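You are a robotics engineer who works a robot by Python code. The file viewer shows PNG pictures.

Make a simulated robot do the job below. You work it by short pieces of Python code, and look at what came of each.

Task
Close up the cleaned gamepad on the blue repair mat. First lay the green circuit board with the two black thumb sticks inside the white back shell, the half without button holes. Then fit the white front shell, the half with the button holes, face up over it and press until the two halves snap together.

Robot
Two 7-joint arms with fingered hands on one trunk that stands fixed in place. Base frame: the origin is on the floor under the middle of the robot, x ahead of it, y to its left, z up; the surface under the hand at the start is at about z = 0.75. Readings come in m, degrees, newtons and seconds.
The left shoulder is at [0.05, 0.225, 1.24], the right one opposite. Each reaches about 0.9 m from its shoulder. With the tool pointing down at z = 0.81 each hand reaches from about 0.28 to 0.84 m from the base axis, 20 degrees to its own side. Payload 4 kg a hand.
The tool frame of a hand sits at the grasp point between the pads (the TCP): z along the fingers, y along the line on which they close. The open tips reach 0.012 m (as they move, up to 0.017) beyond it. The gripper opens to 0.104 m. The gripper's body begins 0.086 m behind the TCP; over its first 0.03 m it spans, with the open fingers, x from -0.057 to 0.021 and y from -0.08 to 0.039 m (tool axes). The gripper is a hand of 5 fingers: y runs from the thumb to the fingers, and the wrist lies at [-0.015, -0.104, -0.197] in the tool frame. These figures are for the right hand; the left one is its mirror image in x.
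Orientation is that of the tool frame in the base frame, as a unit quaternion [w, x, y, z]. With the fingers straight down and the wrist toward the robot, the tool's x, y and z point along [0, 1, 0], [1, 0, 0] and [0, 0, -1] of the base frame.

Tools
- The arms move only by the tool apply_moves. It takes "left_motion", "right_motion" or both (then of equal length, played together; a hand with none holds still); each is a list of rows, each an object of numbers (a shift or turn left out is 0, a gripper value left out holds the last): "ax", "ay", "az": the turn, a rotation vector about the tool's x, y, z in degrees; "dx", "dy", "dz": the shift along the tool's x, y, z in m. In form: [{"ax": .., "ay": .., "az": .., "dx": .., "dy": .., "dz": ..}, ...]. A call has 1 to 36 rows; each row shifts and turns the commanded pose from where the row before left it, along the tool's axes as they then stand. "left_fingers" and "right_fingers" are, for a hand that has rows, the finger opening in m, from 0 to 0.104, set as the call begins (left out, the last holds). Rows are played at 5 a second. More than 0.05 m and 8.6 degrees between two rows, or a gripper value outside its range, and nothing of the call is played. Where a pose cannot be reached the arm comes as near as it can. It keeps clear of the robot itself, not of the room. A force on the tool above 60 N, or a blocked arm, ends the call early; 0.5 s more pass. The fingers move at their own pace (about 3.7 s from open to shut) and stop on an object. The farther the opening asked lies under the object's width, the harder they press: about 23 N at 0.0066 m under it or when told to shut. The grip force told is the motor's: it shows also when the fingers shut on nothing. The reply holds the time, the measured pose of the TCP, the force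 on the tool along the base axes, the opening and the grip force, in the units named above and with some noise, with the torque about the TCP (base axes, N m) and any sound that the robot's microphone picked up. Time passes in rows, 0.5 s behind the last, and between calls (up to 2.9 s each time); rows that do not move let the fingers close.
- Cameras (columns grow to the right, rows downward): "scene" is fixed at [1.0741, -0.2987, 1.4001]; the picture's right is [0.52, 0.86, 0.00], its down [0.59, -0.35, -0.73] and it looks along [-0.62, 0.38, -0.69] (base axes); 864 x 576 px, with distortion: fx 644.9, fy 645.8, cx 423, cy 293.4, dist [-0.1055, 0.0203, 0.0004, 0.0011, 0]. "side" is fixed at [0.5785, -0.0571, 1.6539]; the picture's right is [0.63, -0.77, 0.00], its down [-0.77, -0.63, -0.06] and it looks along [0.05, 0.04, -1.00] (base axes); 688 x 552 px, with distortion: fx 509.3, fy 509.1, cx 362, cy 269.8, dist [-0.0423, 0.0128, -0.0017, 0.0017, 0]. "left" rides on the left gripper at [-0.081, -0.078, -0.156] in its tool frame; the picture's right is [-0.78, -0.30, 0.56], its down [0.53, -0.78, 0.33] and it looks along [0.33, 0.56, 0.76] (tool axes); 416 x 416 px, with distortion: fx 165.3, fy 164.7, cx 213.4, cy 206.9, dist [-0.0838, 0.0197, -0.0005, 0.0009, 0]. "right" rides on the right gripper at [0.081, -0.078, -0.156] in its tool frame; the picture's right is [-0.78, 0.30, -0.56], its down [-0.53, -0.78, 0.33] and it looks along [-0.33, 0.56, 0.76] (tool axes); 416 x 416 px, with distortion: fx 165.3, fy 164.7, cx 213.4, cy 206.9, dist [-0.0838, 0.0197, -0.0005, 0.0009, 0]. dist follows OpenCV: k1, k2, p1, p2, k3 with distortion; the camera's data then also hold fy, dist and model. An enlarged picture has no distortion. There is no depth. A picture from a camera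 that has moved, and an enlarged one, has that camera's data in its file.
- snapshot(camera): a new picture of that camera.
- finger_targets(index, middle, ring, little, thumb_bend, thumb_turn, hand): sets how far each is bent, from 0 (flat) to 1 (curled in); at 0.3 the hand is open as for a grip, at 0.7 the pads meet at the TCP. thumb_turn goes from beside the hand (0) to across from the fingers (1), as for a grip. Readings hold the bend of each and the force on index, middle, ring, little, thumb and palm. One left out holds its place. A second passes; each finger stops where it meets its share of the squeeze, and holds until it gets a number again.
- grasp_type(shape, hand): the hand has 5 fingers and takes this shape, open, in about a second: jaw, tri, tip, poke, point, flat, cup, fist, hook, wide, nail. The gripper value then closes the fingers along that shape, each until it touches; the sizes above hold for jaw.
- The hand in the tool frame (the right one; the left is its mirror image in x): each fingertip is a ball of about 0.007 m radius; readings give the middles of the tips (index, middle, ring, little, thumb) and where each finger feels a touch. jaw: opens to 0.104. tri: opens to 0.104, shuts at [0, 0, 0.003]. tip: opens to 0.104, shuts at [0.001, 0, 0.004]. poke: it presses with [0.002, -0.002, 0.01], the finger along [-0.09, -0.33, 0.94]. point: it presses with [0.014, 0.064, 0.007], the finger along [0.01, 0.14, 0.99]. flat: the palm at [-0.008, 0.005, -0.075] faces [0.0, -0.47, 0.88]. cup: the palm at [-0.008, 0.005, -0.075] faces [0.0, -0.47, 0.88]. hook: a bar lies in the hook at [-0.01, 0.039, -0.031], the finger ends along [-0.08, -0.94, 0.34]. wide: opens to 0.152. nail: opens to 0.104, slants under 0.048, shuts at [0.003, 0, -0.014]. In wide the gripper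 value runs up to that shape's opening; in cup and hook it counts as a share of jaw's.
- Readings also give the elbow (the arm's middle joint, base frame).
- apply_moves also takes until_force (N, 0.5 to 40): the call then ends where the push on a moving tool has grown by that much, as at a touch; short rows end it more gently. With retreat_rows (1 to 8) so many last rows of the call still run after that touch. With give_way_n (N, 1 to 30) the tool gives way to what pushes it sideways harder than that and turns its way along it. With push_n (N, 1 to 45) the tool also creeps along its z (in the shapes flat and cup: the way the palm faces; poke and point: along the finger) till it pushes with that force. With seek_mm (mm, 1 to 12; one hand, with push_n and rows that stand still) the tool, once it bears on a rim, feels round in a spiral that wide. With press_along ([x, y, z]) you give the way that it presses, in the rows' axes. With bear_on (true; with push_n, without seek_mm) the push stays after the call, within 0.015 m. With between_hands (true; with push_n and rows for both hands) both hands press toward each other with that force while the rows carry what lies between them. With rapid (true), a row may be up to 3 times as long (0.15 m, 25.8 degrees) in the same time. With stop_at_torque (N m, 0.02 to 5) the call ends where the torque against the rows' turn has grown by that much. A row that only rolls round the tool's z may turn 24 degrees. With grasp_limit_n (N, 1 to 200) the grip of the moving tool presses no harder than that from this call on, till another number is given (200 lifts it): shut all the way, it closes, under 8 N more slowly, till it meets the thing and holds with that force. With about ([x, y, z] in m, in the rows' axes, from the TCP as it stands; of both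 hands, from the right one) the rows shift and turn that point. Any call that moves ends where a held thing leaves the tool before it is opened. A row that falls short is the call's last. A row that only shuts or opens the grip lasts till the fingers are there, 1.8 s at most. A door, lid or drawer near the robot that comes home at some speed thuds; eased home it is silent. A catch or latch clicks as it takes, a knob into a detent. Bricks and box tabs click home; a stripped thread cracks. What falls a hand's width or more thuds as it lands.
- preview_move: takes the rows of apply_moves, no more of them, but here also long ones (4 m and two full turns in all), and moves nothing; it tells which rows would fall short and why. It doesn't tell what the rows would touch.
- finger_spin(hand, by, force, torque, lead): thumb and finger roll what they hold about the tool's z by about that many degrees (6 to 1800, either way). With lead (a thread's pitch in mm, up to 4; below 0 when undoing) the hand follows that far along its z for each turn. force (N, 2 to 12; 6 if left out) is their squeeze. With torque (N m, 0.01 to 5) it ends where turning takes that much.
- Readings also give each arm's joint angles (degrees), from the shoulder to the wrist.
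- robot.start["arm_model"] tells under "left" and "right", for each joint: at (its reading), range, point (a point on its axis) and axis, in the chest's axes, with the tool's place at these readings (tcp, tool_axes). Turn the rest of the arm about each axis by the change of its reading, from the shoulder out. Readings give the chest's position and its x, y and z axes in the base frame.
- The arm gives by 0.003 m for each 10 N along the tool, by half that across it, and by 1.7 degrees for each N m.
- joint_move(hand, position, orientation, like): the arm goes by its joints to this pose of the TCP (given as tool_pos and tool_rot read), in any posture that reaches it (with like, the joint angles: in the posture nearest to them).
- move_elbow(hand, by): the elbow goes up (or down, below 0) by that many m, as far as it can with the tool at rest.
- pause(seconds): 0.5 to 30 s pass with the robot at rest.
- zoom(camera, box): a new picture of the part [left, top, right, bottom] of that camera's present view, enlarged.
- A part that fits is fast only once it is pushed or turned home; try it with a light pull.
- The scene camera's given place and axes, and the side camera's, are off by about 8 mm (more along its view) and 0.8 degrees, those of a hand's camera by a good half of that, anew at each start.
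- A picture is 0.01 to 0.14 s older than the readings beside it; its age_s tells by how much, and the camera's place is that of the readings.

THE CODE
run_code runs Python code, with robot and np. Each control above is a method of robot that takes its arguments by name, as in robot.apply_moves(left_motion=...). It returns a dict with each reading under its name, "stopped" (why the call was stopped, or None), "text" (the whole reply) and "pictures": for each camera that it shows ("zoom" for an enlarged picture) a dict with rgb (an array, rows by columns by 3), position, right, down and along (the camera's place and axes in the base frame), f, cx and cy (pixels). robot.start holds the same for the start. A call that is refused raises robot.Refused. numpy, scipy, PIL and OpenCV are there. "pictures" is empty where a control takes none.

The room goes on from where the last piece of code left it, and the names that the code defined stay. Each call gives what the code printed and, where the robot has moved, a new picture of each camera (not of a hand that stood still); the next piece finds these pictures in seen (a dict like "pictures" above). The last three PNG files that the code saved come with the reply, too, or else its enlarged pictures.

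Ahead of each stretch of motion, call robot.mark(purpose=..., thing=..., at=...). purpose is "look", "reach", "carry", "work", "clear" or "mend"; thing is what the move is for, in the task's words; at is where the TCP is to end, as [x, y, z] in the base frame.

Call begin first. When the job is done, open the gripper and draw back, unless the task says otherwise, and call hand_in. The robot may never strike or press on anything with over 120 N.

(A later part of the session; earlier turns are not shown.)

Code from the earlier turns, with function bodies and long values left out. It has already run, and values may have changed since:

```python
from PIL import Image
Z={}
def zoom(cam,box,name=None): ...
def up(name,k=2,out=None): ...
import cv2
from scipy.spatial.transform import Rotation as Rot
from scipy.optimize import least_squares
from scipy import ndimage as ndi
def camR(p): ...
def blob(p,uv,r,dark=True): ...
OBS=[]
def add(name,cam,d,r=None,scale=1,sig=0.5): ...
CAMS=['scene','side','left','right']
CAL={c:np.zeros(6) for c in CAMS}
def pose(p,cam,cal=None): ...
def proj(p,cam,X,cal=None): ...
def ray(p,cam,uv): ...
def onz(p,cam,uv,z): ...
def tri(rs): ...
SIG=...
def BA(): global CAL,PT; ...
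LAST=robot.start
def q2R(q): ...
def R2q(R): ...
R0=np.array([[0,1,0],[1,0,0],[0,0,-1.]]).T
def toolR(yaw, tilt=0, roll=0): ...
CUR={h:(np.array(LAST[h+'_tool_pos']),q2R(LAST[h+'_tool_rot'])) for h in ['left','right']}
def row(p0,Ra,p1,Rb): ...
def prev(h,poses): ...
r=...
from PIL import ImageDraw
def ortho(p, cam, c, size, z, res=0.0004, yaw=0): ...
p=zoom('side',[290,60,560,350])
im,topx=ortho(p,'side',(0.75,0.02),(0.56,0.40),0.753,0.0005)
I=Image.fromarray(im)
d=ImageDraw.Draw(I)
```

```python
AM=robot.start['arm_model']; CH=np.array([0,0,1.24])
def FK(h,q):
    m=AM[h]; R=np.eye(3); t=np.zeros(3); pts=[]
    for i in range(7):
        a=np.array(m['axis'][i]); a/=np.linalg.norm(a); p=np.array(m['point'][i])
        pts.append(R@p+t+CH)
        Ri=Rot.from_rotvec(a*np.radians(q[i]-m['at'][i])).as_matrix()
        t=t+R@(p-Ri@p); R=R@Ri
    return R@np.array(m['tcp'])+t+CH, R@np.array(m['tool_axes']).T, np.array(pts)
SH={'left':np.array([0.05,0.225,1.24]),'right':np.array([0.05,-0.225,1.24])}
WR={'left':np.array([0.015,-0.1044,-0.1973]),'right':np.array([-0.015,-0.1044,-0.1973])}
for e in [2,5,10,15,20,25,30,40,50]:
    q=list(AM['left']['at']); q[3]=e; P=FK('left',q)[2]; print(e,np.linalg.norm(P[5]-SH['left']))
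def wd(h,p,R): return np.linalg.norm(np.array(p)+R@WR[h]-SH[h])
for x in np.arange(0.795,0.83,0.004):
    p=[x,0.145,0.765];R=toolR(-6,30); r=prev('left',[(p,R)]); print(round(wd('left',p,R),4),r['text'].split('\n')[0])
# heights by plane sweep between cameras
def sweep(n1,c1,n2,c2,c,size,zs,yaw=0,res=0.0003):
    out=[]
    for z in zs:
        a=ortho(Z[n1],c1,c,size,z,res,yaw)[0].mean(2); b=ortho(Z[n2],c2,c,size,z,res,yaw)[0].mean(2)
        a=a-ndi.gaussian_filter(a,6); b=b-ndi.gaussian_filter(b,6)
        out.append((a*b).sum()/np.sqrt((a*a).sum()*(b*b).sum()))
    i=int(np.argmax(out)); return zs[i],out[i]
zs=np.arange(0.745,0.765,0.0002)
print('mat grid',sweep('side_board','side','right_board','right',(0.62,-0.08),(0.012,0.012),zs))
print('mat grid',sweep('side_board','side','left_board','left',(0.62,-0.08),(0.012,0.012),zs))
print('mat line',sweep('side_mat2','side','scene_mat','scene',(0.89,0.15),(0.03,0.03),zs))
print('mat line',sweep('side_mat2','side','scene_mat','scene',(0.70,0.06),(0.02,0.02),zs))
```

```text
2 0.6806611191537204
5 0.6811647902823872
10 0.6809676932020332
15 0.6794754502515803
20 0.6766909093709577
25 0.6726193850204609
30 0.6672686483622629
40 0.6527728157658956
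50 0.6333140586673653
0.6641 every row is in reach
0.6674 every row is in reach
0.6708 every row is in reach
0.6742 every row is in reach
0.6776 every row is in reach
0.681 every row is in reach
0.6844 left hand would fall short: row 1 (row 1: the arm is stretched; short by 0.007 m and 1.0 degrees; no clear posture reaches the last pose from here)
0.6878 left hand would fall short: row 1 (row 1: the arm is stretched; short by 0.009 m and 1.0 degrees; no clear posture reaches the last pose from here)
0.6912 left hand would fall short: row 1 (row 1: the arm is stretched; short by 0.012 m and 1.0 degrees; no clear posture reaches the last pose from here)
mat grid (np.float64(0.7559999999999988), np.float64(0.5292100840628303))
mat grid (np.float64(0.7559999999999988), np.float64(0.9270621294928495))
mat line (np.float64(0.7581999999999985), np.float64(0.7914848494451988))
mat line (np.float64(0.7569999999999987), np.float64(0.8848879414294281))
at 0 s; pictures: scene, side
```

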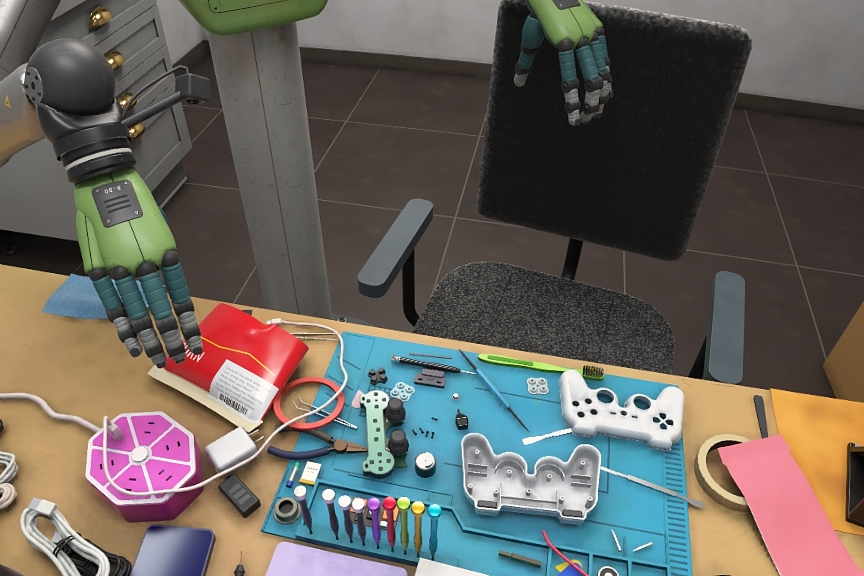

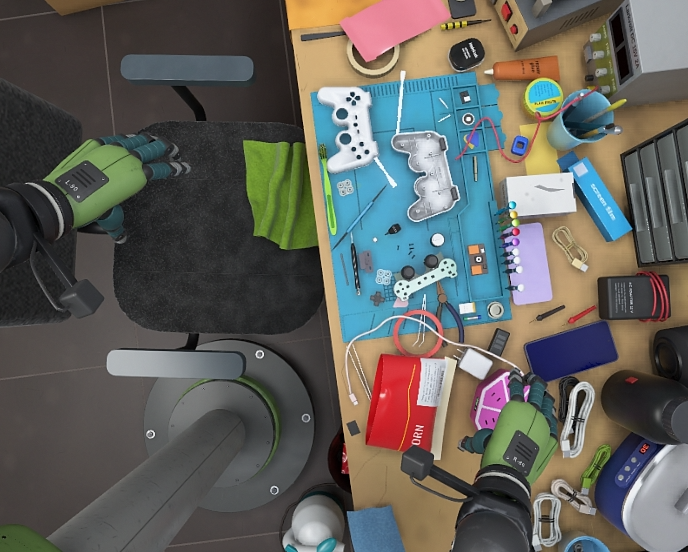

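```python
LEVEL=[['A','I'],['B','H'],['C','D','F','G'],['bL_back','bL_front','bL_in','bL_out','bR_back','bR_front','bR_in','bR_out','bmC','bmL','bmR']]
EXTRA=[]
def BA(verbose=True):
    global CAL,PT
    fs=sorted({o[2] for o in OBS}); fs=[f for f in fs if len({o[0] for o in OBS if o[2]==f})>=2]
    X0=np.array([tri([ray(Z[o[0]],o[1],o[3]) for o in OBS if o[2]==f]) for f in fs])
    groups={}
    for o in OBS:
        if o[2] in fs: groups.setdefault((o[0],o[1]),[]).append((fs.index(o[2]),o[3],o[4]))
    G={k:(np.array([a[0] for a in v]),np.array([a[1] for a in v]),np.array([a[2] for a in v])) for k,v in groups.items()}
    LV=[[fs.index(f) for f in g] for g in LEVEL]
    def res(x,show=False):
        cal={c:x[6*i:6*i+6] for i,c in enumerate(CAMS)}; X=x[24:].reshape(-1,3)
        r=[cal[c]/SIG[c] for c in CAMS]
        for (n,c),(idx,uv,s) in G.items():
            e=proj(Z[n],c,X[idx],cal)-uv
            if show: print(n,'rms px',np.sqrt((e**2).mean()).round(2),'max',np.abs(e).max().round(2),fs[idx[np.abs(e).max(1).argmax()]])
            r.append((e/s[:,None]).ravel())
        for g in LV: r.append((X[g,2]-X[g,2].mean())/0.00005)
        for fn in EXTRA: r.append(np.atleast_1d(fn(cal,dict(zip(fs,X)))))
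        return np.concatenate(r)
    x0=np.concatenate([CAL[c] for c in CAMS]+[X0.ravel()])
    s=least_squares(res,x0,x_scale=0.001,loss='soft_l1',f_scale=2)
    res(s.x,verbose)
    CAL={c:s.x[6*i:6*i+6] for i,c in enumerate(CAMS)}
    PT=dict(zip(fs,s.x[24:].reshape(-1,3)))
    cov=np.linalg.inv(s.jac.T@s.jac); print('sd pt0',np.sqrt(np.diag(cov))[24:27])
    for c in CAMS: print(c,CAL[c][:3],np.degrees(CAL[c][3:]))
OBS=[o for o in OBS if not (o[0]=='side_board' and o[2] in('bLs','bRs'))]
BA(False)
for k in 'A B C D E F G H I bmC bLh bRh bLs bRs fLs fRs fPS fX fB1 fB4'.split(): print(k,PT[k])
print('mat grid',sweep('side_board','side','left_board','left',(0.62,-0.08),(0.012,0.012),zs))
print('mat line',sweep('side_mat2','side','scene_mat','scene',(0.89,0.15),(0.03,0.03),zs))
def frame(L,Rr):
    c=(L+Rr)/2; d=L-Rr; return c[:2],np.degrees(np.arctan2(d[1],d[0]))-90
cB,_=frame(PT['D'],PT['F']); yB=frame(PT['A']+PT['B'],PT['I']+PT['H'])[1]
print(cB,yB)
ims=[]
for z in (0.776,0.778,0.780,0.782):
    a=ortho(Z['side_back'],'side',cB+[0.005,-0.004],(0.18,0.12),z,0.0003,yB)[0]; b=ortho(Z['scene_back'],'scene',cB+[0.005,-0.004],(0.18,0.12),z,0.0003,yB)[0]
    ims.append(np.dstack([a[...,0],b[...,0],b[...,0]]))
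Image.fromarray(np.vstack([np.hstack(ims[:2]),np.hstack(ims[2:])])).save('o.png')
```

```text
sd pt0 [0.0034 0.0025 0.004 ]
scene [-0.004  -0.0011 -0.0002] [-0.0386 -0.0391 -0.5326]
side [-0.0054 -0.0004  0.0072] [-0.4556  0.3728 -0.1258]
left [-0.0019  0.0006  0.0011] [-0.3076  0.3983 -0.0978]
right [0.0027 0.     0.0026] [-0.52    0.1241 -0.1291]
A [0.8293 0.057  0.7692]
B [0.8698 0.0312 0.7752]
C [0.8508 0.0099 0.7667]
D [0.822  0.0153 0.7667]
E [ 0.8239 -0.0148  0.7642]
F [ 0.7943 -0.0202  0.7667]
G [ 0.8065 -0.0468  0.7667]
H [ 0.7906 -0.0705  0.7751]
I [ 0.7555 -0.0375  0.7692]
bmC [ 0.6727 -0.1212  0.7703]
bLh [ 0.7117 -0.1393  0.7698]
bRh [ 0.6337 -0.1031  0.7703]
bLs [ 0.7022 -0.1105  0.788 ]
bRs [ 0.6616 -0.0917  0.7877]
fLs [0.8037 0.1732 0.7721]
fRs [0.7733 0.1403 0.7722]
fPS [0.8039 0.1425 0.7724]
fX [0.8372 0.1756 0.7718]
fB1 [0.7838 0.1121 0.773 ]
fB4 [0.7628 0.1013 0.773 ]
mat grid (np.float64(0.7563999999999987), np.float64(0.7809569372522411))
mat line (np.float64(0.7649999999999978), np.float64(0.7859868694780473))
[ 0.8081 -0.0025] -37.944107985383994
at 0 s; pictures: o.png
```

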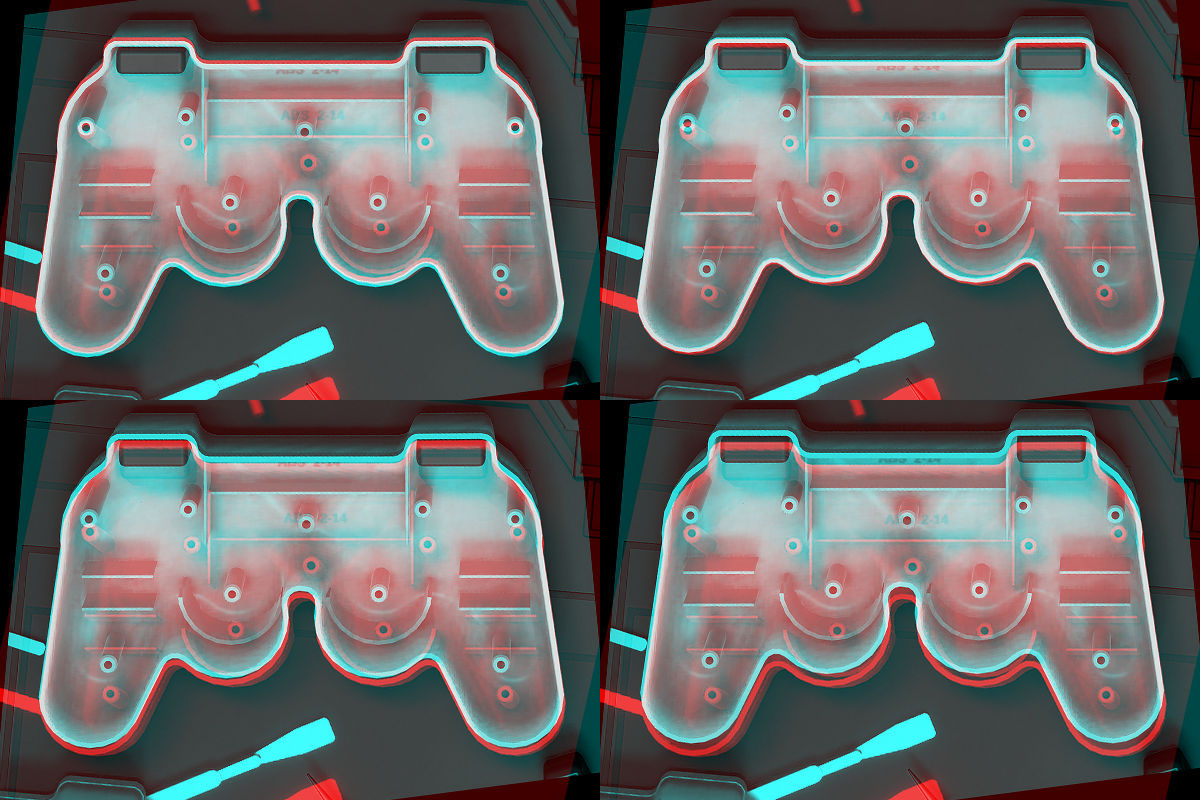

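```python
def L2W(c,yaw,uv):
    f=np.array([np.cos(np.radians(yaw)),np.sin(np.radians(yaw))]); r=np.array([f[1],-f[0]])
    uv=np.atleast_2d(uv); return np.array(c[:2])+uv[:,:1]*r+uv[:,1:2]*f
def W2L(c,yaw,P):
    f=np.array([np.cos(np.radians(yaw)),np.sin(np.radians(yaw))]); r=np.array([f[1],-f[0]])
    d=np.atleast_2d(P)[:,:2]-np.array(c[:2]); return np.c_[d@r,d@f]
def gridimg(p,cam,c,yaw,z,name,res=0.00018,lines=[],grid=True):
    im,topx=ortho(p,cam,L2W(c,yaw,[0,0.005])[0],(0.19,0.125),z,res,yaw)
    I=Image.fromarray(im);d=ImageDraw.Draw(I,'RGBA')
    if grid:
        for u in range(-90,91,10):
            a=topx(L2W(c,yaw,[[u/1e3,-.06],[u/1e3,.07]])); d.line([tuple(q) for q in a],fill=(255,255,0,90)); d.text((a[0][0]+2,2),str(u),fill=(255,0,0))
        for v in range(-50,61,10):
            a=topx(L2W(c,yaw,[[-.1,v/1e3],[.1,v/1e3]])); d.line([tuple(q) for q in a],fill=(255,255,0,90)); d.text((2,a[0][1]),str(v),fill=(255,0,0))
    for l in lines: d.line([tuple(q) for q in topx(L2W(c,yaw,l))],fill=(255,0,0,200))
    I.save(name)
cP,_=frame(PT['bLs'],PT['bRs']); yP=frame(PT['bL_out'],PT['bR_out'])[1]
cF,yF=frame(PT['fLs'],PT['fRs'])
print(cP,yP,cF,yF)
for k in 'ABCDEFGHI': print(k,W2L(cB,yB,PT[k])*1e3)
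for k in PT:
    if k[0]=='b': print(k,W2L(cP,yP,PT[k])*1e3)
    if k[0]=='f': print(k,W2L(cF,yF,PT[k])*1e3)
gridimg(Z['scene_back'],'scene',cB,yB,0.7772,'g1.png')
gridimg(Z['side_board'],'side',cP,yP,0.7703,'g2.png')
gridimg(Z['side_front'],'side',cF,yF,0.760,'g3.png')
```

```text
[ 0.6819 -0.1011] -114.91630387867593 [0.7885 0.1568] -42.712616691045916
A [[-59.9284 -19.9581]]
B [[-64.4649  27.9495]]
C [[-35.9931  25.9595]]
D [[-22.4849  -0.0071]]
E [[-0.015  19.9709]]
F [[22.4849  0.0071]]
G [[35.9559 25.9581]]
H [[64.445  27.9456]]
I [[ 59.9667 -19.9542]]
bL_back [[-42.9857  12.5785]]
bL_front [[-42.9838  31.5654]]
bL_in [[-33.5062  22.0838]]
bL_out [[-52.4704  22.0824]]
bLh [[-43.0827  22.1006]]
bLs [[-22.3783   0.0025]]
bR_back [[42.8108 12.5967]]
bR_front [[42.8321 31.5712]]
bR_in [[33.3448 22.079 ]]
bR_out [[52.3094 22.0824]]
bRh [[42.8599 22.1076]]
bRs [[22.3783 -0.0025]]
bmC [[-0.0821 22.0809]]
bmL [[-13.0485  25.0707]]
bmR [[12.8993 25.0731]]
fB1 [[36.0424 26.8526]]
fB2 [[42.9413 11.8075]]
fB3 [[51.0919 33.7918]]
fB4 [[58.1595 18.7608]]
fLs [[-22.4044  -0.    ]]
fPS [[ 0.0586 20.9818]]
fRs [[22.4044 -0.    ]]
fSel [[-13.0345  23.7784]]
fSt [[13.1896 23.8567]]
fX [[-46.8435  22.9796]]
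at 0 s; pictures: g1.png, g2.png, g3.png
```

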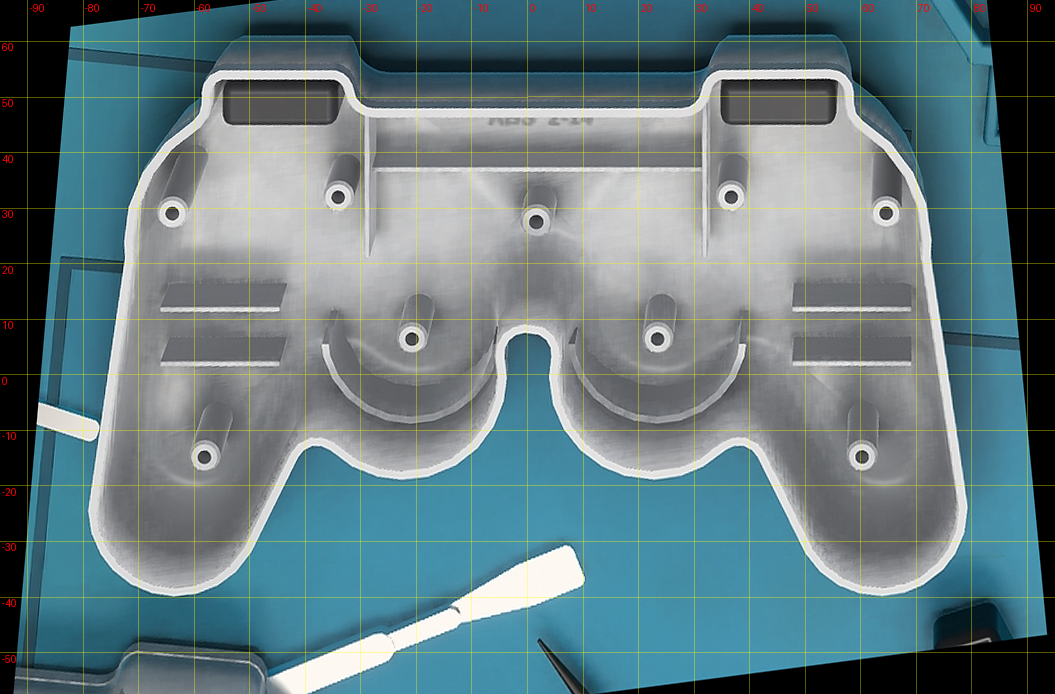

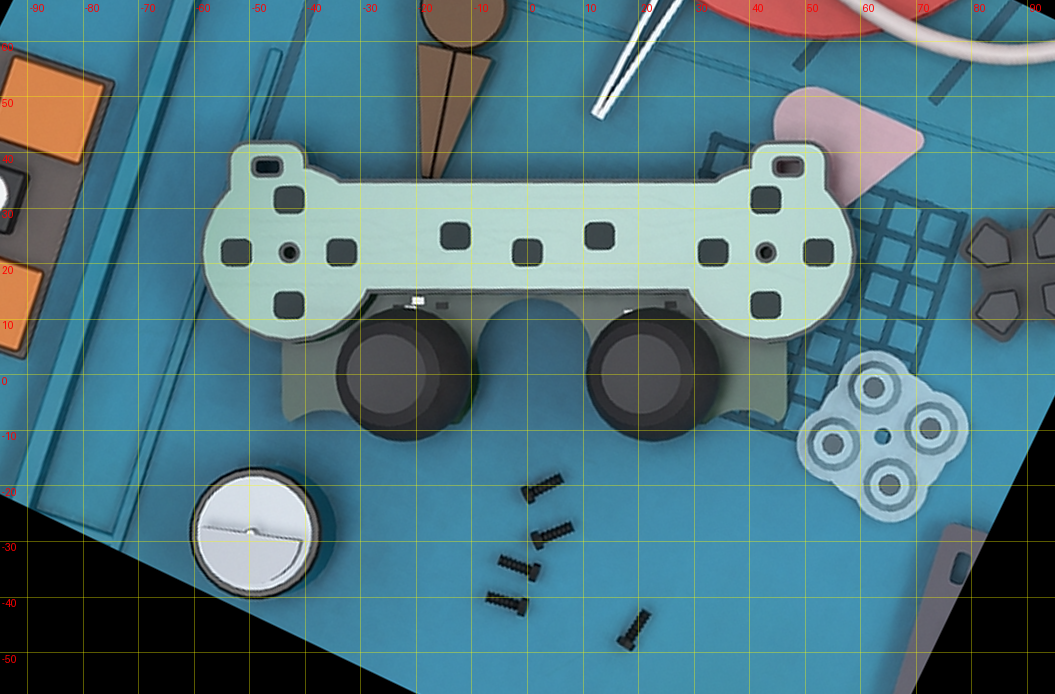

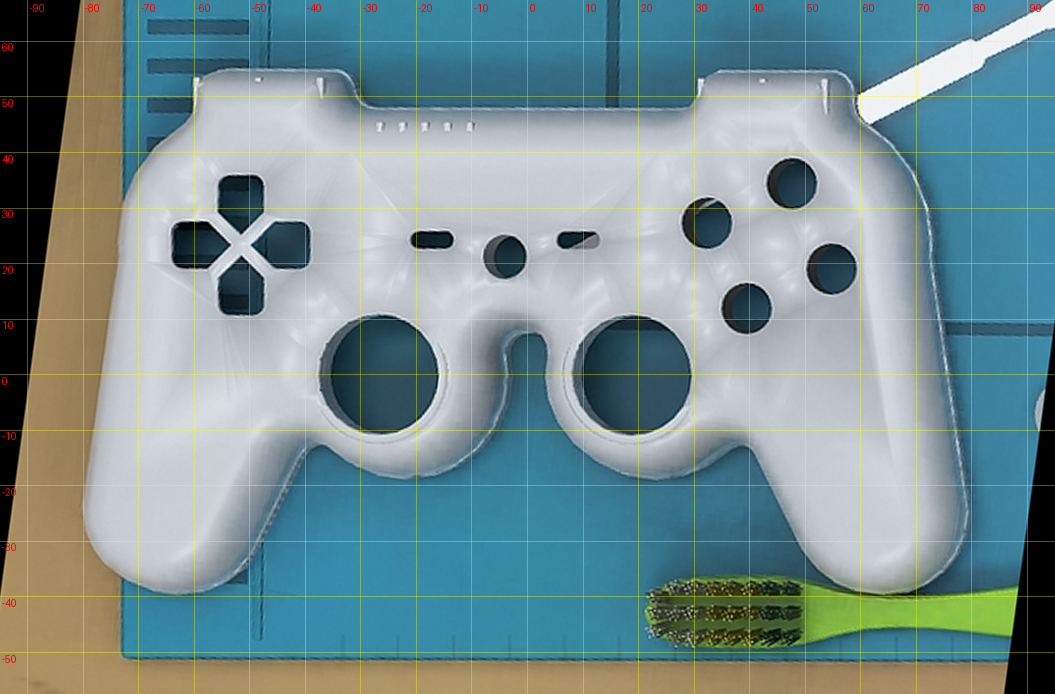

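```python
half=np.array([(0,7.3),(2.5,6.6),(4,4),(3.8,0),(4.5,-5),(6.5,-10),(10,-14),(15,-17.3),(22.5,-18.9),(30,-17.2),(36,-13.2),(38.5,-12.7),(41,-14.2),(50.5,-32),(54,-36.3),(58,-38.7),(63.5,-39.8),(69,-38.7),(74,-35.5),(77.7,-30.5),(79,-24),(72.5,21),(72.3,26),(71.4,31),(69,36.5),(65,41.5),(59,46),(58.4,51),(57.3,53.5),(54.5,54.8),(36,54.8),(33,53.6),(31.2,49.5),(28.5,47.9),(0,47.9)])/1e3
OUT=np.vstack([half,(half*[-1,1])[::-1]])
p=zoom('side',[335,150,485,290]); Z['side_mid']=p
ZM=0.7563
im,topx=ortho(p,'side',(0.76,-0.03),(0.30,0.22),ZM,0.00028)
I=Image.fromarray(im);d=ImageDraw.Draw(I,'RGBA')
for x in np.arange(0.66,0.87,0.02):
    a=topx([[x,0.3],[x,-0.26]]); d.line([tuple(a[0]),tuple(a[1])],fill=(255,255,0,100)); d.text((2,a[0][1]),'%.2f'%x,fill=(255,0,0))
for y in np.arange(-0.18,0.13,0.02):
    a=topx([[0.95,y],[0.55,y]]); d.line([tuple(a[0]),tuple(a[1])],fill=(255,255,0,100)); d.text((a[0][0]+2,2),'%.2f'%y,fill=(255,0,0))
d.line([tuple(q) for q in topx(L2W(cB,yB,OUT))],fill=(255,0,0))
d.line([tuple(q) for q in topx(L2W(cF,yF,OUT))],fill=(255,0,0))
I.save('map.png')
```

```text
at 0 s; pictures: map.png
```

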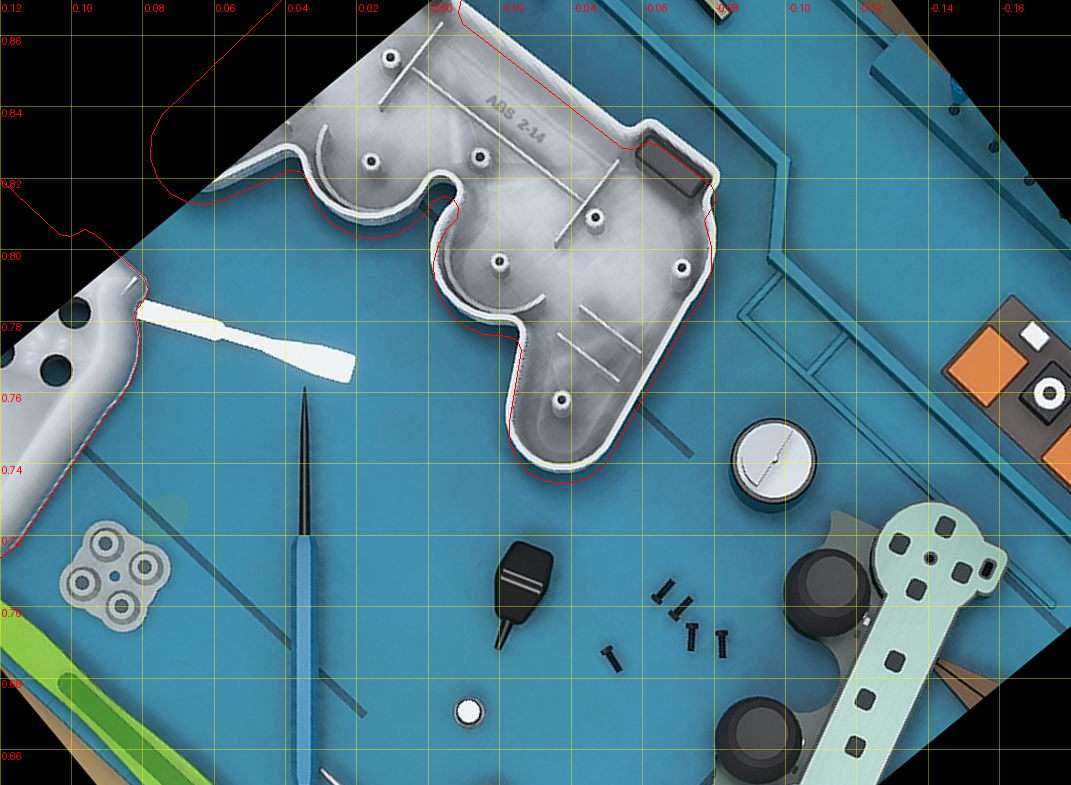

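```python
def poly(P,step=0.002,closed=True):
    P=np.array(P,float); Q=np.vstack([P,P[:1]]) if closed else P; o=[]
    for a,b in zip(Q[:-1],Q[1:]):
        n=max(1,int(np.linalg.norm(b-a)/step)); o+= [a+(b-a)*t for t in np.arange(n)/n]
    return np.array(o)
t=np.linspace(0,6.28,30)
circ=lambda c,r: np.c_[c[0]+r*np.cos(t),c[1]+r*np.sin(t)]
OB={'spud':(poly([(0.786,0.08),(0.7705,0.0205),(0.7625,0.022),(0.781,0.082)]),-0.003),
'pick':(poly([(0.761,0.0345),(0.719,0.0325),(0.719,0.031),(0.61,0.031),(0.61,0.038),(0.719,0.038),(0.719,0.036)]),-0.001),
'conn':(poly([(0.718,-0.024),(0.716,-0.034),(0.704,-0.034),(0.695,-0.028),(0.688,-0.02),(0.707,-0.0185)]),0),
'screws':(np.vstack([poly([(0.7075,-0.068),(0.701,-0.0625),(0.687,-0.072),(0.685,-0.084),(0.693,-0.084),(0.702,-0.074)]),poly([(0.689,-0.051),(0.687,-0.048),(0.681,-0.053)])]),-0.002),
'motor':(circ((0.738,-0.0965),0.012),0),
'btn':(circ((0.67,-0.0113),0.0045),-0.001),
'ridge':(poly([(0.92,0.02),(0.824,-0.097),(0.797,-0.095),(0.72,-0.18)],closed=False),-0.002),
'ridge2':(poly([(0.795,-0.097),(0.781,-0.086),(0.70,-0.175)],closed=False),-0.004),
'spud2':(poly([(0.845,0.08),(0.94,0.145)],closed=False),0),
'pad':(circ((0.708,0.088),0.016),-0.002),
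'front':(poly(L2W(cF,yF,OUT)),0.002)}
# signed distance of shell outline
res=0.0005; N=800
m=np.zeros((N,N),np.uint8); cv2.fillPoly(m,[np.round(OUT/res+N/2).astype(np.int32)],1)
SD=(ndi.distance_transform_edt(1-m)-ndi.distance_transform_edt(m))*res
OP=np.vstack([v[0] for v in OB.values()]); OM=np.concatenate([np.full(len(v[0]),v[1]) for v in OB.values()]); ON=sum([[k]*len(v[0]) for k,v in OB.items()],[])
def clear(c,yaw):
    uv=np.clip(np.round(W2L(c,yaw,OP)/res+N/2).astype(int),0,N-1); s=SD[uv[:,1],uv[:,0]]-OM; i=s.argmin(); return s[i],ON[i]
print(clear(cB,yB))
for yaw in range(-180,180,10):
    best=None
    for x in np.arange(0.72,0.86,0.002):
        for y in np.arange(-0.07,0.06,0.002):
            g=L2W((x,y),yaw,[0,0.02])[0]; dl=np.linalg.norm(g-SH['left'][:2])
            if best and dl>=best[0]: continue
            if clear((x,y),yaw)[0]>=0.003: best=(dl,np.linalg.norm(g-SH['right'][:2]),x,y,*g)
    print(yaw,np.array(best) if best else None)
```

```text
(np.float64(0.008558621384311845), 'spud2')
-180 None
-170 None
-160 None
-150 None
-140 None
-130 None
-120 None
-110 None
-100 None
-90 None
-80 [ 0.7846  0.7732  0.792   0.      0.7955 -0.0197]
-70 [ 0.7832  0.777   0.79    0.008   0.7968 -0.0108]
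-60 [ 0.7846  0.7815  0.79    0.012   0.8    -0.0053]
-50 [0.7856 0.786  0.79   0.016  0.8029 0.0007]
-40 [ 0.7941  0.7936  0.796   0.012   0.8113 -0.0009]
-30 [ 0.7915  0.7812  0.786  -0.008   0.8033 -0.018 ]
-20 [ 0.804   0.7945  0.798  -0.01    0.8168 -0.0168]
-10 None
0 None
10 None
20 None
30 None
40 None
50 None
60 None
70 None
80 None
90 None
100 None
110 None
120 [ 0.7742  0.7727  0.8    -0.02    0.79   -0.0027]
130 [ 0.7702  0.7674  0.798  -0.02    0.7851 -0.0047]
140 [ 0.7765  0.7793  0.81   -0.008   0.7947  0.0049]
150 [ 0.7754  0.7766  0.81   -0.008   0.7927  0.002 ]
160 [ 0.7809  0.7837  0.818  -0.002   0.7992  0.0048]
170 None
at 0 s; pictures: none, as the robot has not moved
```

```python
def tips(r,h): return np.array(r[h+'_tool_pos'])+np.array(r[h+'_fingertips'])@q2R(r[h+'_tool_rot']).T
FULL={c:robot.start['pictures'][c] for c in CAMS}
def zoomat(cam,X,w,name=None):
    p=FULL[cam]; H,W=p['rgb'].shape[:2]; u,v=proj(p,cam,X)[0]; h=w*H/W
    l=int(np.clip(u-w/2,0,W-w)); t=int(np.clip(v-h/2,0,H-h))
    q=robot.zoom(camera=cam,box=[l,t,int(l+w),int(t+h)])['pictures']['zoom']
    if name: Z[name]=q
    return q
def drawballs(p,cam,P,r=0.007,k=1):
    I=Image.fromarray(p['rgb']); I=I.resize((I.width*k,I.height*k),Image.BICUBIC); d=ImageDraw.Draw(I)
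    t0,_=pose(p,cam)
    for X in P:
        n=(X-t0)/np.linalg.norm(X-t0); a=np.cross(n,[0.1,0.2,1]);a/=np.linalg.norm(a);b=np.cross(n,a)
        tt=np.linspace(0,2*np.pi,40); uv=(proj(p,cam,X+r*(np.cos(tt)[:,None]*a+np.sin(tt)[:,None]*b))+.5)*k-.5
        d.line([tuple(q) for q in uv],fill=(255,255,0))
    return np.array(I)
def mosaic(ims,name,cols=2):
    H=max(i.shape[0] for i in ims);W=max(i.shape[1] for i in ims); rows=(len(ims)+cols-1)//cols
    M=np.zeros((H*rows,W*cols,3),np.uint8)
    for k,i in enumerate(ims): M[k//cols*H:k//cols*H+i.shape[0],k%cols*W:k%cols*W+i.shape[1]]=i
    Image.fromarray(M).save(name)
for h in ['right','left']:
    T=tips(LAST,h); c=(T[0]+T[4])/2
    ims=[drawballs(zoomat('scene',c,160),'scene',T),drawballs(zoomat('side',c,150),'side',T),drawballs(zoomat(h,T[4],70),h,T),drawballs(zoomat(h,T[0],70),h,T)]
    mosaic(ims,h+'_tips.png')
```

```text
at 0 s; pictures: right_tips.png, left_tips.png
```

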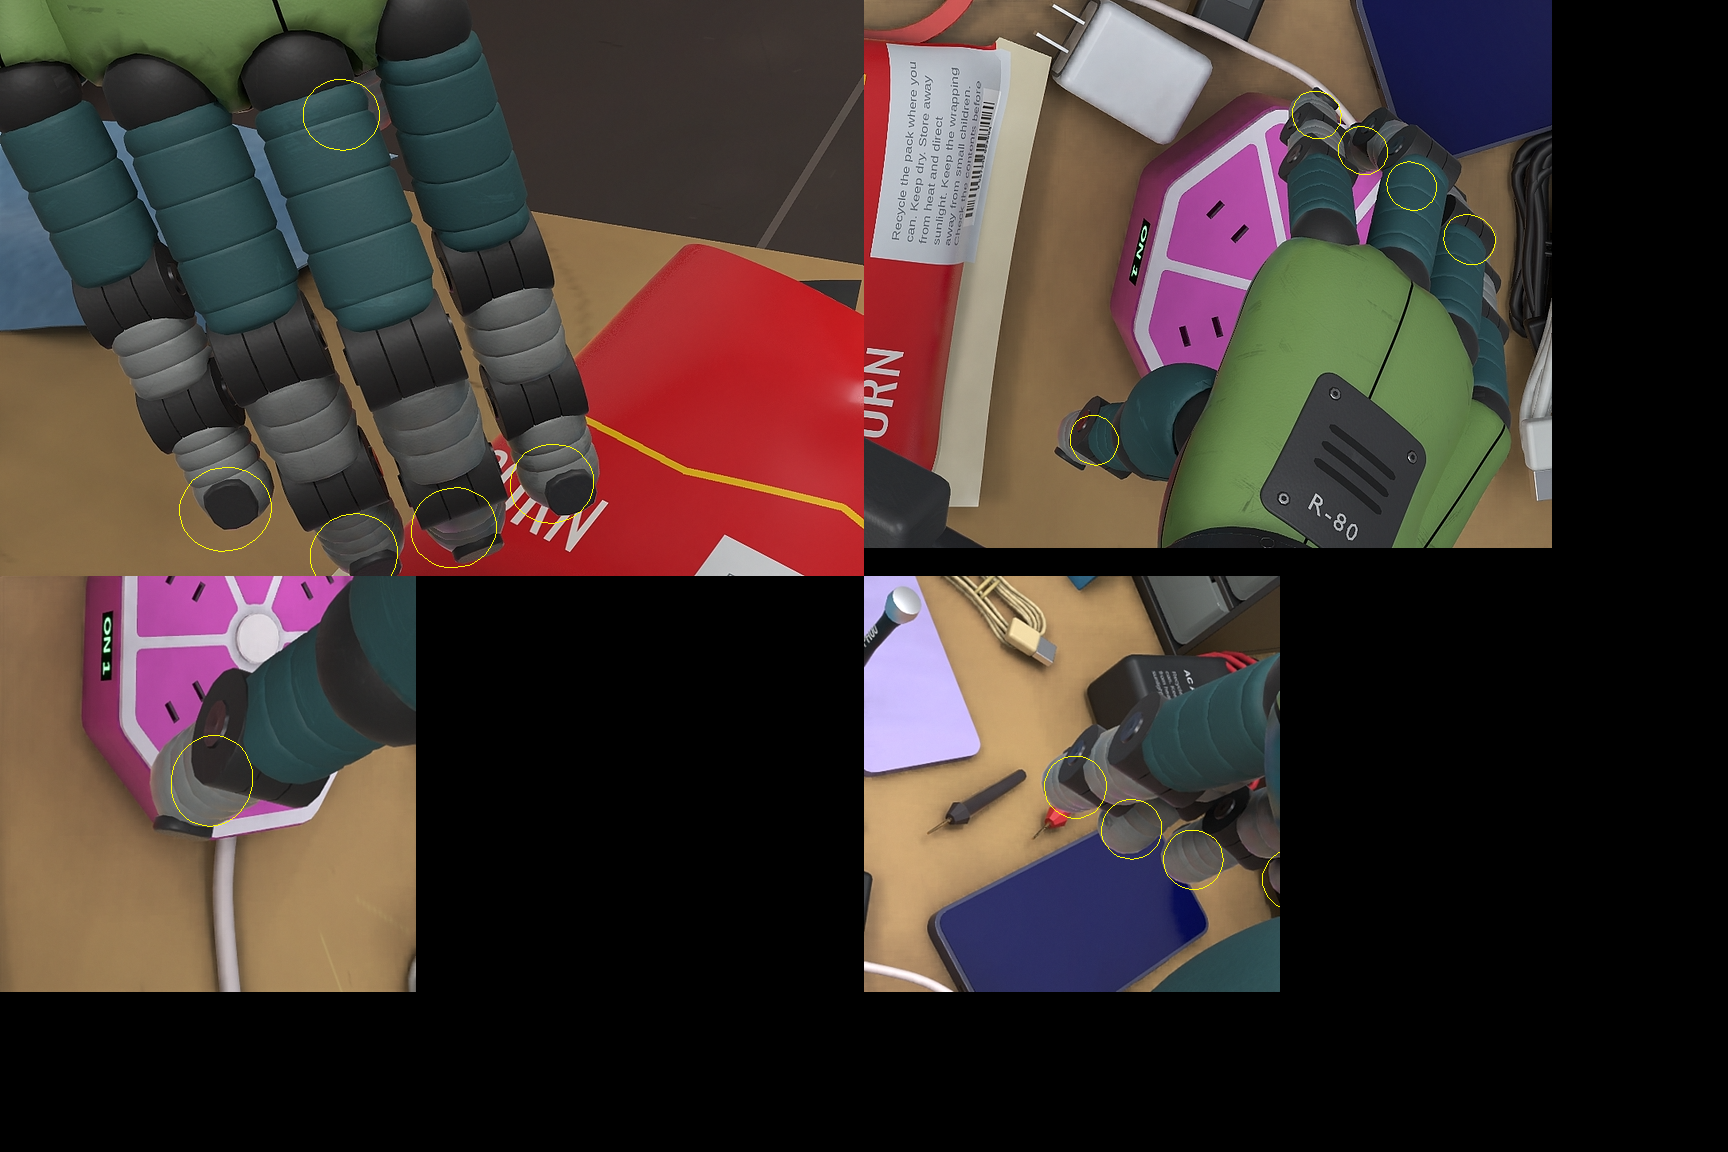

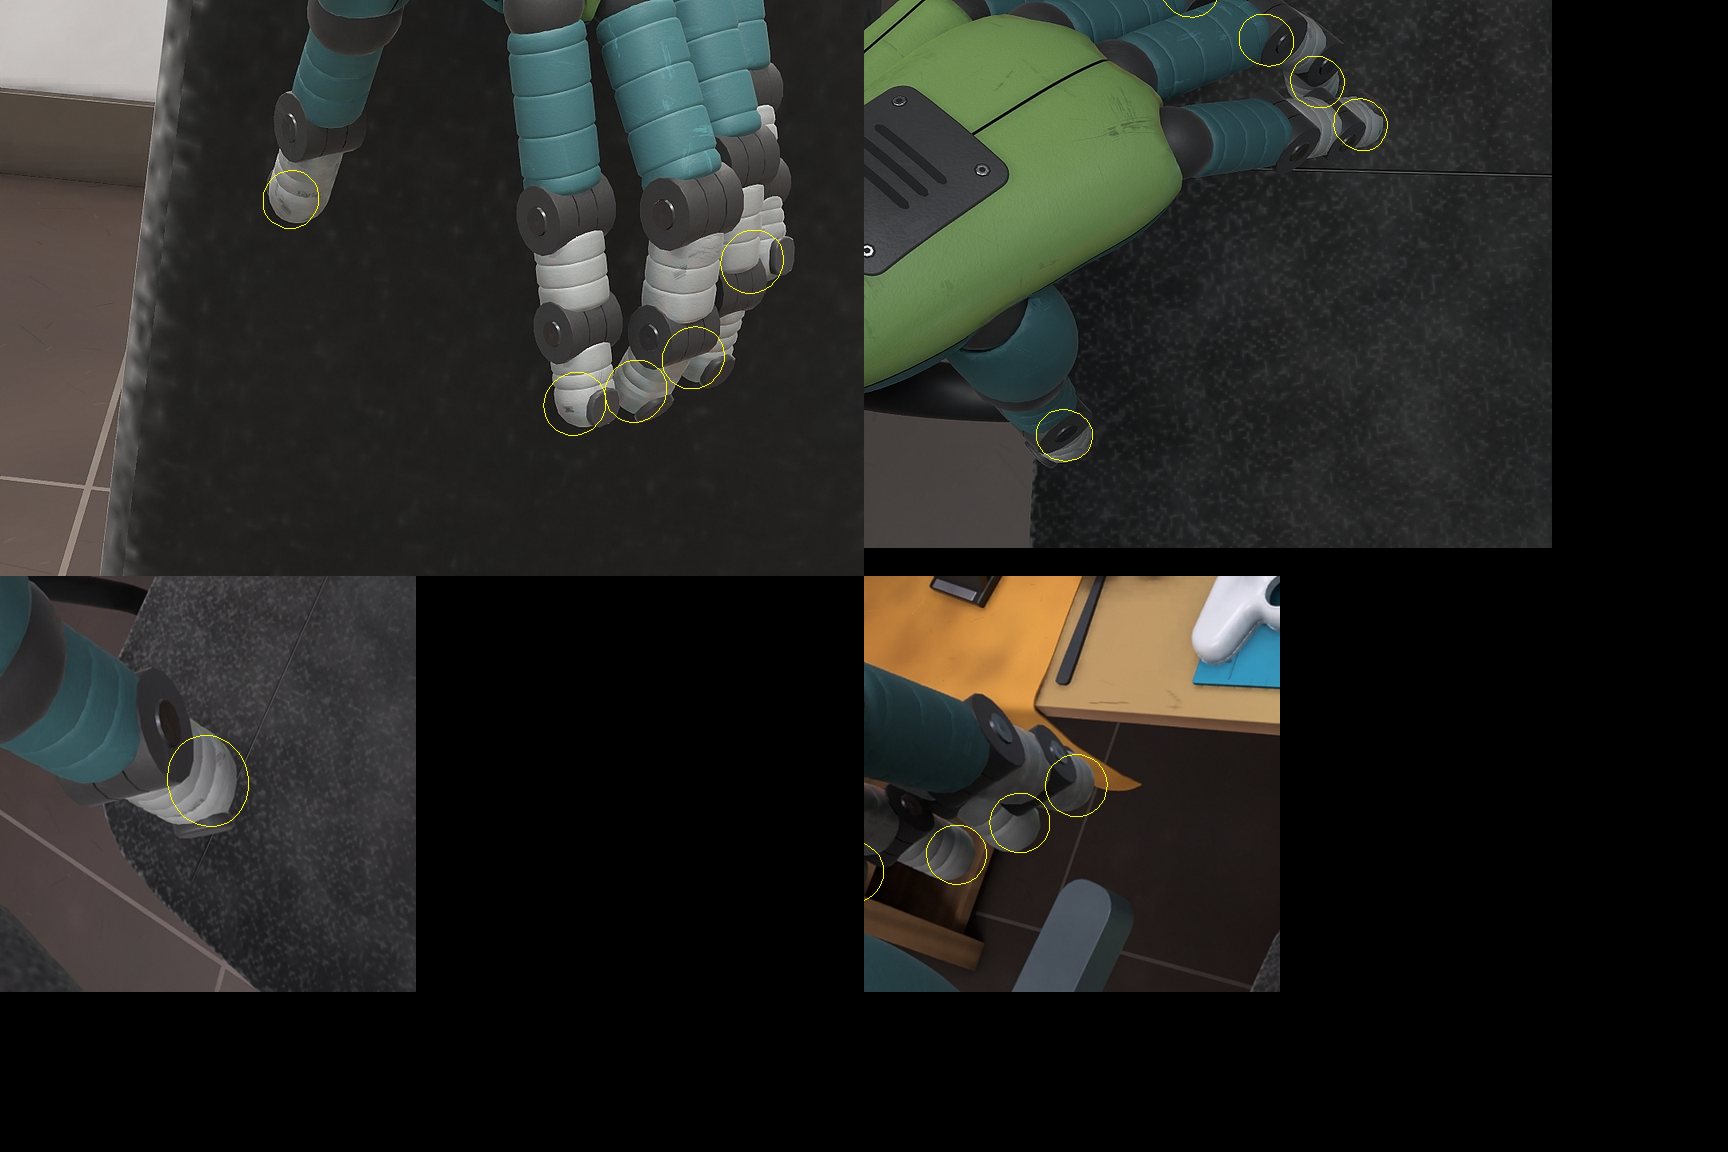

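```python
def drag(c,yaw,ptuv,path,rho=0.05,com=(0,0.013)):
    c=np.array(c,float); out=[(c.copy(),yaw)]
    for dP in path:
        P=L2W(c,yaw,ptuv)[0]; C=L2W(c,yaw,com)[0]; r=P-C
        w=(r[0]*dP[1]-r[1]*dP[0])/(rho**2+r@r)
        yaw+=np.degrees(w); c=c+(P+dP-L2W(c,yaw,ptuv)[0]); out.append((c.copy(),yaw))
    return out
pt=(0.061,-0.037)
print(L2W(cB,yB,pt))
for hd in range(110,150,5):
    dP=0.001*np.array([np.cos(np.radians(hd)),np.sin(np.radians(hd))])
    o=drag(cB,yB,pt,[dP]*80)
    for i,(c,y) in enumerate(o):
        cl=clear(c,y)
        if cl[0]<0.002: break
    D=lambda uv,h: np.linalg.norm(L2W(c,y,uv)[0]-SH[h][:2]).round(3)
    print(hd,i,cl[1],c,round(y,1),'T',D((0.037,-0.02),'left'),'Tn',D((0,-0.013),'left'),'F',D((0.0225,0),'right'),'ctr',D((0,0.022),'right'),D((0,0.022),'left'))
# stick profile views
a=zoomat('scene',PT['bRs']-[0,0,0.012],60,'scene_st'); b=zoomat('left',PT['bRs']-[0,0,0.012],24,'left_st')
mosaic([a['rgb'],b['rgb']],'st.png')
print('conn top',tri([ray(Z['scene_mat'],'scene',(300,216)),ray(Z['left_back'],'left',(360,310)),ray(Z['side_mat'],'side',(291,343))]))
```

```text
[[ 0.7415 -0.0278]]
110 25 spud2 [0.8035 0.0059] -50.5 T 0.748 Tn 0.774 F 0.767 ctr 0.797 0.803
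115 38 spud2 [0.7967 0.0098] -56.2 T 0.738 Tn 0.767 F 0.761 ctr 0.789 0.794
120 51 spud [0.7873 0.0137] -60.9 T 0.727 Tn 0.758 F 0.753 ctr 0.779 0.783
125 23 conn [0.7985 0.0037] -48.5 T 0.744 Tn 0.77 F 0.762 ctr 0.792 0.799
130 21 conn [0.7979 0.0026] -47.2 T 0.744 Tn 0.769 F 0.762 ctr 0.792 0.799
135 19 conn [0.7976 0.0015] -45.9 T 0.745 Tn 0.769 F 0.761 ctr 0.791 0.8
140 18 conn [0.797  0.0007] -45.0 T 0.745 Tn 0.769 F 0.761 ctr 0.791 0.799
145 18 conn [0.7959 0.0001] -44.5 T 0.744 Tn 0.768 F 0.759 ctr 0.79 0.799
conn top [ 0.7066 -0.0263  0.7627]
at 0 s; pictures: st.png
```

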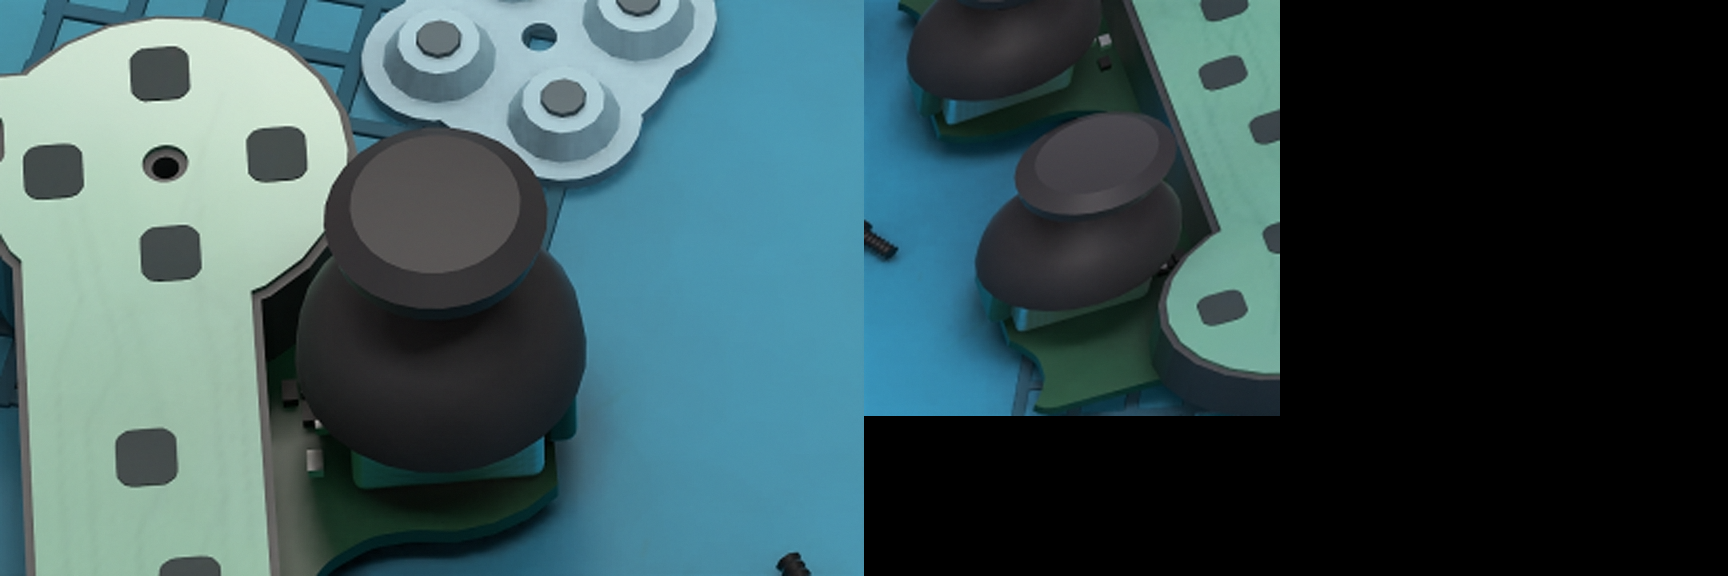

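```python
from scipy.spatial.transform import Slerp, RotationSpline
from scipy.interpolate import CubicSpline, PchipInterpolator
LOG=[]
def show(r,hs=('right','left')):
    print('t',r.get('time_s'),'stopped',r['stopped'])
    for h in hs:
        if h+'_tool_pos' not in r: continue
        p=np.array(r[h+'_tool_pos']);R=q2R(r[h+'_tool_rot'])
        print(h,'pos',p,'err mm',((p-CUR[h][0])*1e3).round(1),'rot err',np.degrees(Rot.from_matrix(R@CUR[h][1].T).as_rotvec()).round(2),'wd',round(wd(h,p,R),4))
        print('  F',r[h+'_force'],'T',r[h+'_ft_torque'],'w',r[h+'_gripper_width'],'gf',r[h+'_gripper_force'],'ff',r[h+'_finger forces'],'bend',r[h+'_bend'],'q',r[h+'_joint angles'])
        print('  tips',r[h+'_fingertips'])
    known=set(robot.start.keys())
    for k in r:
        if k not in known: print('  *',k,':',r[k])
def did(r,hs=('right','left')):
    global LAST
    LAST=r; LOG.append(r)
    for c,p in r.get('pictures',{}).items(): FULL[c]=p
    show(r,hs); return r
def meas(h,r=None):
    r=r or LAST; return np.array(r[h+'_tool_pos']),q2R(r[h+'_tool_rot'])
def plan(h,wps,v=0.18,w=36,n=None,start=None,ease=True):
    P=[(start or CUR[h])]+[(np.array(p,float),R) for p,R in wps]
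    dt=[max(np.linalg.norm(b[0]-a[0])/v,np.degrees(Rot.from_matrix(a[1].T@b[1]).magnitude())/w,1e-3) for a,b in zip(P[:-1],P[1:])]
    T=np.r_[0,np.cumsum(dt)]
    sp=PchipInterpolator(T,np.array([p for p,_ in P])); sl=Slerp(T,Rot.from_matrix([R for _,R in P]))
    N=n or max(2,int(np.ceil(T[-1]*5+2)))
    while True:
        k=np.arange(N)+.5; sp_=np.minimum(1,np.minimum(k,N-k)/2.5) if ease else np.ones(N)
        s=np.cumsum(sp_)/sp_.sum()*T[-1]; s[-1]=T[-1]
        poses=[(sp(t),sl(t).as_matrix()) for t in s]
        rows=torows(P[0],poses)
        if max(np.linalg.norm([r['dx'],r['dy'],r['dz']]) for r in rows)<0.0495 and max(np.linalg.norm([r['ax'],r['ay'],r['az']]) for r in rows)<8.5: return poses
        N+=1
def torows(st,poses):
    p,R=st; rows=[]
    for p1,R1 in poses: rows.append(row(p,R,p1,R1)); p,R=p1,R1
    return rows
def run(pl,**kw):
    n=max(len(v) for v in pl.values()); a={}
    for h,poses in pl.items(): a[h+'_motion']=torows(CUR[h],poses+[poses[-1]]*(n-len(poses)))
    r=robot.apply_moves(**a,**kw)
    for h,poses in pl.items(): CUR[h]=poses[-1]
    return did(r,tuple(pl))
def check(h,poses): print(len(poses),'rows, max wd',round(max(wd(h,*q) for q in poses),4),robot.preview_move(**{h+'_motion':torows(CUR[h],poses)})['text'])
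CUR={h:(np.array(AM[h]['tcp'])+CH,R0.copy()) for h in ('left','right')}
Rd=toolR(17,17)
ball=np.r_[L2W(cB,yB,(0.063,-0.0285))[0],ZM+0.0175]
tipd=np.array([0.0026,0,0.0035])
pd=ball-Rd@tipd; print(pd,wd('right',pd,Rd))
pl=plan('right',[(pd+[-0.02,-0.03,0.075],toolR(15,15)),(pd+[0,0,0.03],Rd)]); check('right',pl)
robot.mark(purpose='reach',thing='white back shell',at=[float(x) for x in pd])
did(robot.grasp_type(shape='poke',hand='right'),('right',))
r=run({'right':pl})
print(r['text'])
```

```text
[ 0.7467 -0.0374  0.7771] 0.6418900337738975
12 rows, max wd 0.6282 every row is in reach
right fingertips at the last pose, as now bent (base frame): [[0.799, -0.015, 0.821], [0.805, -0.031, 0.821], [0.809, -0.048, 0.825], [0.806, -0.064, 0.842], [0.694, -0.054, 0.788]]
t 1.6 stopped None
right pos [ 0.5715 -0.2881  0.9631] err mm [1.  0.  0.5] rot err [0. 0. 0.] wd 0.4318
  F [-0.1, -0.4, 0.5] T [-0.01, 0.01, -0.02] w 0.0 gf 0.1 ff [0.1, 0.0, 0.0, 0.0, 0.1, 0.0] bend [0.69, 0.92, 0.93, 0.93, 1.0, 0.95] q [31.6, 42.0, -23.2, 108.4, 35.3, -84.4, 29.4]
  tips [[0.0015, 0.006, 0.004], [-0.009, -0.0029, -0.0447], [-0.0247, -0.0075, -0.0518], [-0.0381, -0.0091, -0.0573], [0.01, 0.0011, -0.0394]]
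t 4.5 stopped None
right pos [ 0.7458 -0.0374  0.8071] err mm [-0.9  0.  -0. ] rot err [-0.12  0.21  0.09] wd 0.6278
  F [0.1, -0.5, -0.2] T [0.0, 0.02, -0.01] w 0.0 gf 0.0 ff [0.0, 0.1, 0.0, 0.0, 0.0, 0.0] bend [0.71, 0.93, 0.95, 0.96, 1.0, 1.0] q [44.4, 5.4, -41.7, 52.7, 15.2, -34.8, 19.7]
  tips [[0.0017, -0.0001, 0.0023], [-0.009, -0.0036, -0.0465], [-0.0261, -0.0071, -0.0544], [-0.0371, -0.0088, -0.0604], [0.006, -0.0027, -0.041]]
  * right joints allow a turn about the tool's z of : [70.0, -20.0]
time_s: 4.5
left_tool_pos: [0.5035, 0.2201, 1.0274]
left_tool_rot: [0.0, 0.707, 0.707, 0.001]
left_force: [-1.0, -0.3, 0.2]
left_ft_torque: [-0.02, 0.02, 0.02]
left_gripper_width: 0.1034
left_gripper_force: 0.1
left_shape: jaw
left_bend: [0.3, 0.3, 0.3, 0.3, 0.3, 0.97]
left_finger forces: [0.0, 0.0, 0.1, 0.0, 0.0, 0.1]
left_fingertips: [[-0.006, 0.058, 0.003], [0.0113, 0.0595, 0.0038], [0.0279, 0.0595, -0.0003], [0.0433, 0.0571, -0.0194], [0.0003, -0.0591, 0.0023]]
left_joint angles: [48.0, 51.3, -42.6, 125.0, 43.9, -92.5, 52.7]
left_elbow: [0.2269, 0.4882, 1.0937]
right_tool_pos: [0.7458, -0.0374, 0.8071]
right_tool_rot: [0.087, 0.588, 0.796, 0.117]
right_force: [0.1, -0.5, -0.2]
right_ft_torque: [0.0, 0.02, -0.01]
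right_gripper_width: 0.0
right_gripper_force: 0.0
right_shape: poke
right_bend: [0.71, 0.93, 0.95, 0.96, 1.0, 1.0]
right_finger forces: [0.0, 0.1, 0.0, 0.0, 0.0, 0.0]
right_fingertips: [[0.0017, -0.0001, 0.0023], [-0.009, -0.0036, -0.0465], [-0.0261, -0.0071, -0.0544], [-0.0371, -0.0088, -0.0604], [0.006, -0.0027, -0.041]]
right_joint angles: [44.4, 5.4, -41.7, 52.7, 15.2, -34.8, 19.7]
right_elbow: [0.3045, -0.2449, 1.0003]
right joints allow a turn about the tool's z of: [70.0, -20.0]
chest position: [0.0004, -0.0003, 1.2388]
chest axes: [[1.0, 0.0, 0.0], [0.0, 1.0, -0.0001], [0.0, 0.0001, 1.0]]
at 4 s; pictures: scene, right, side
```

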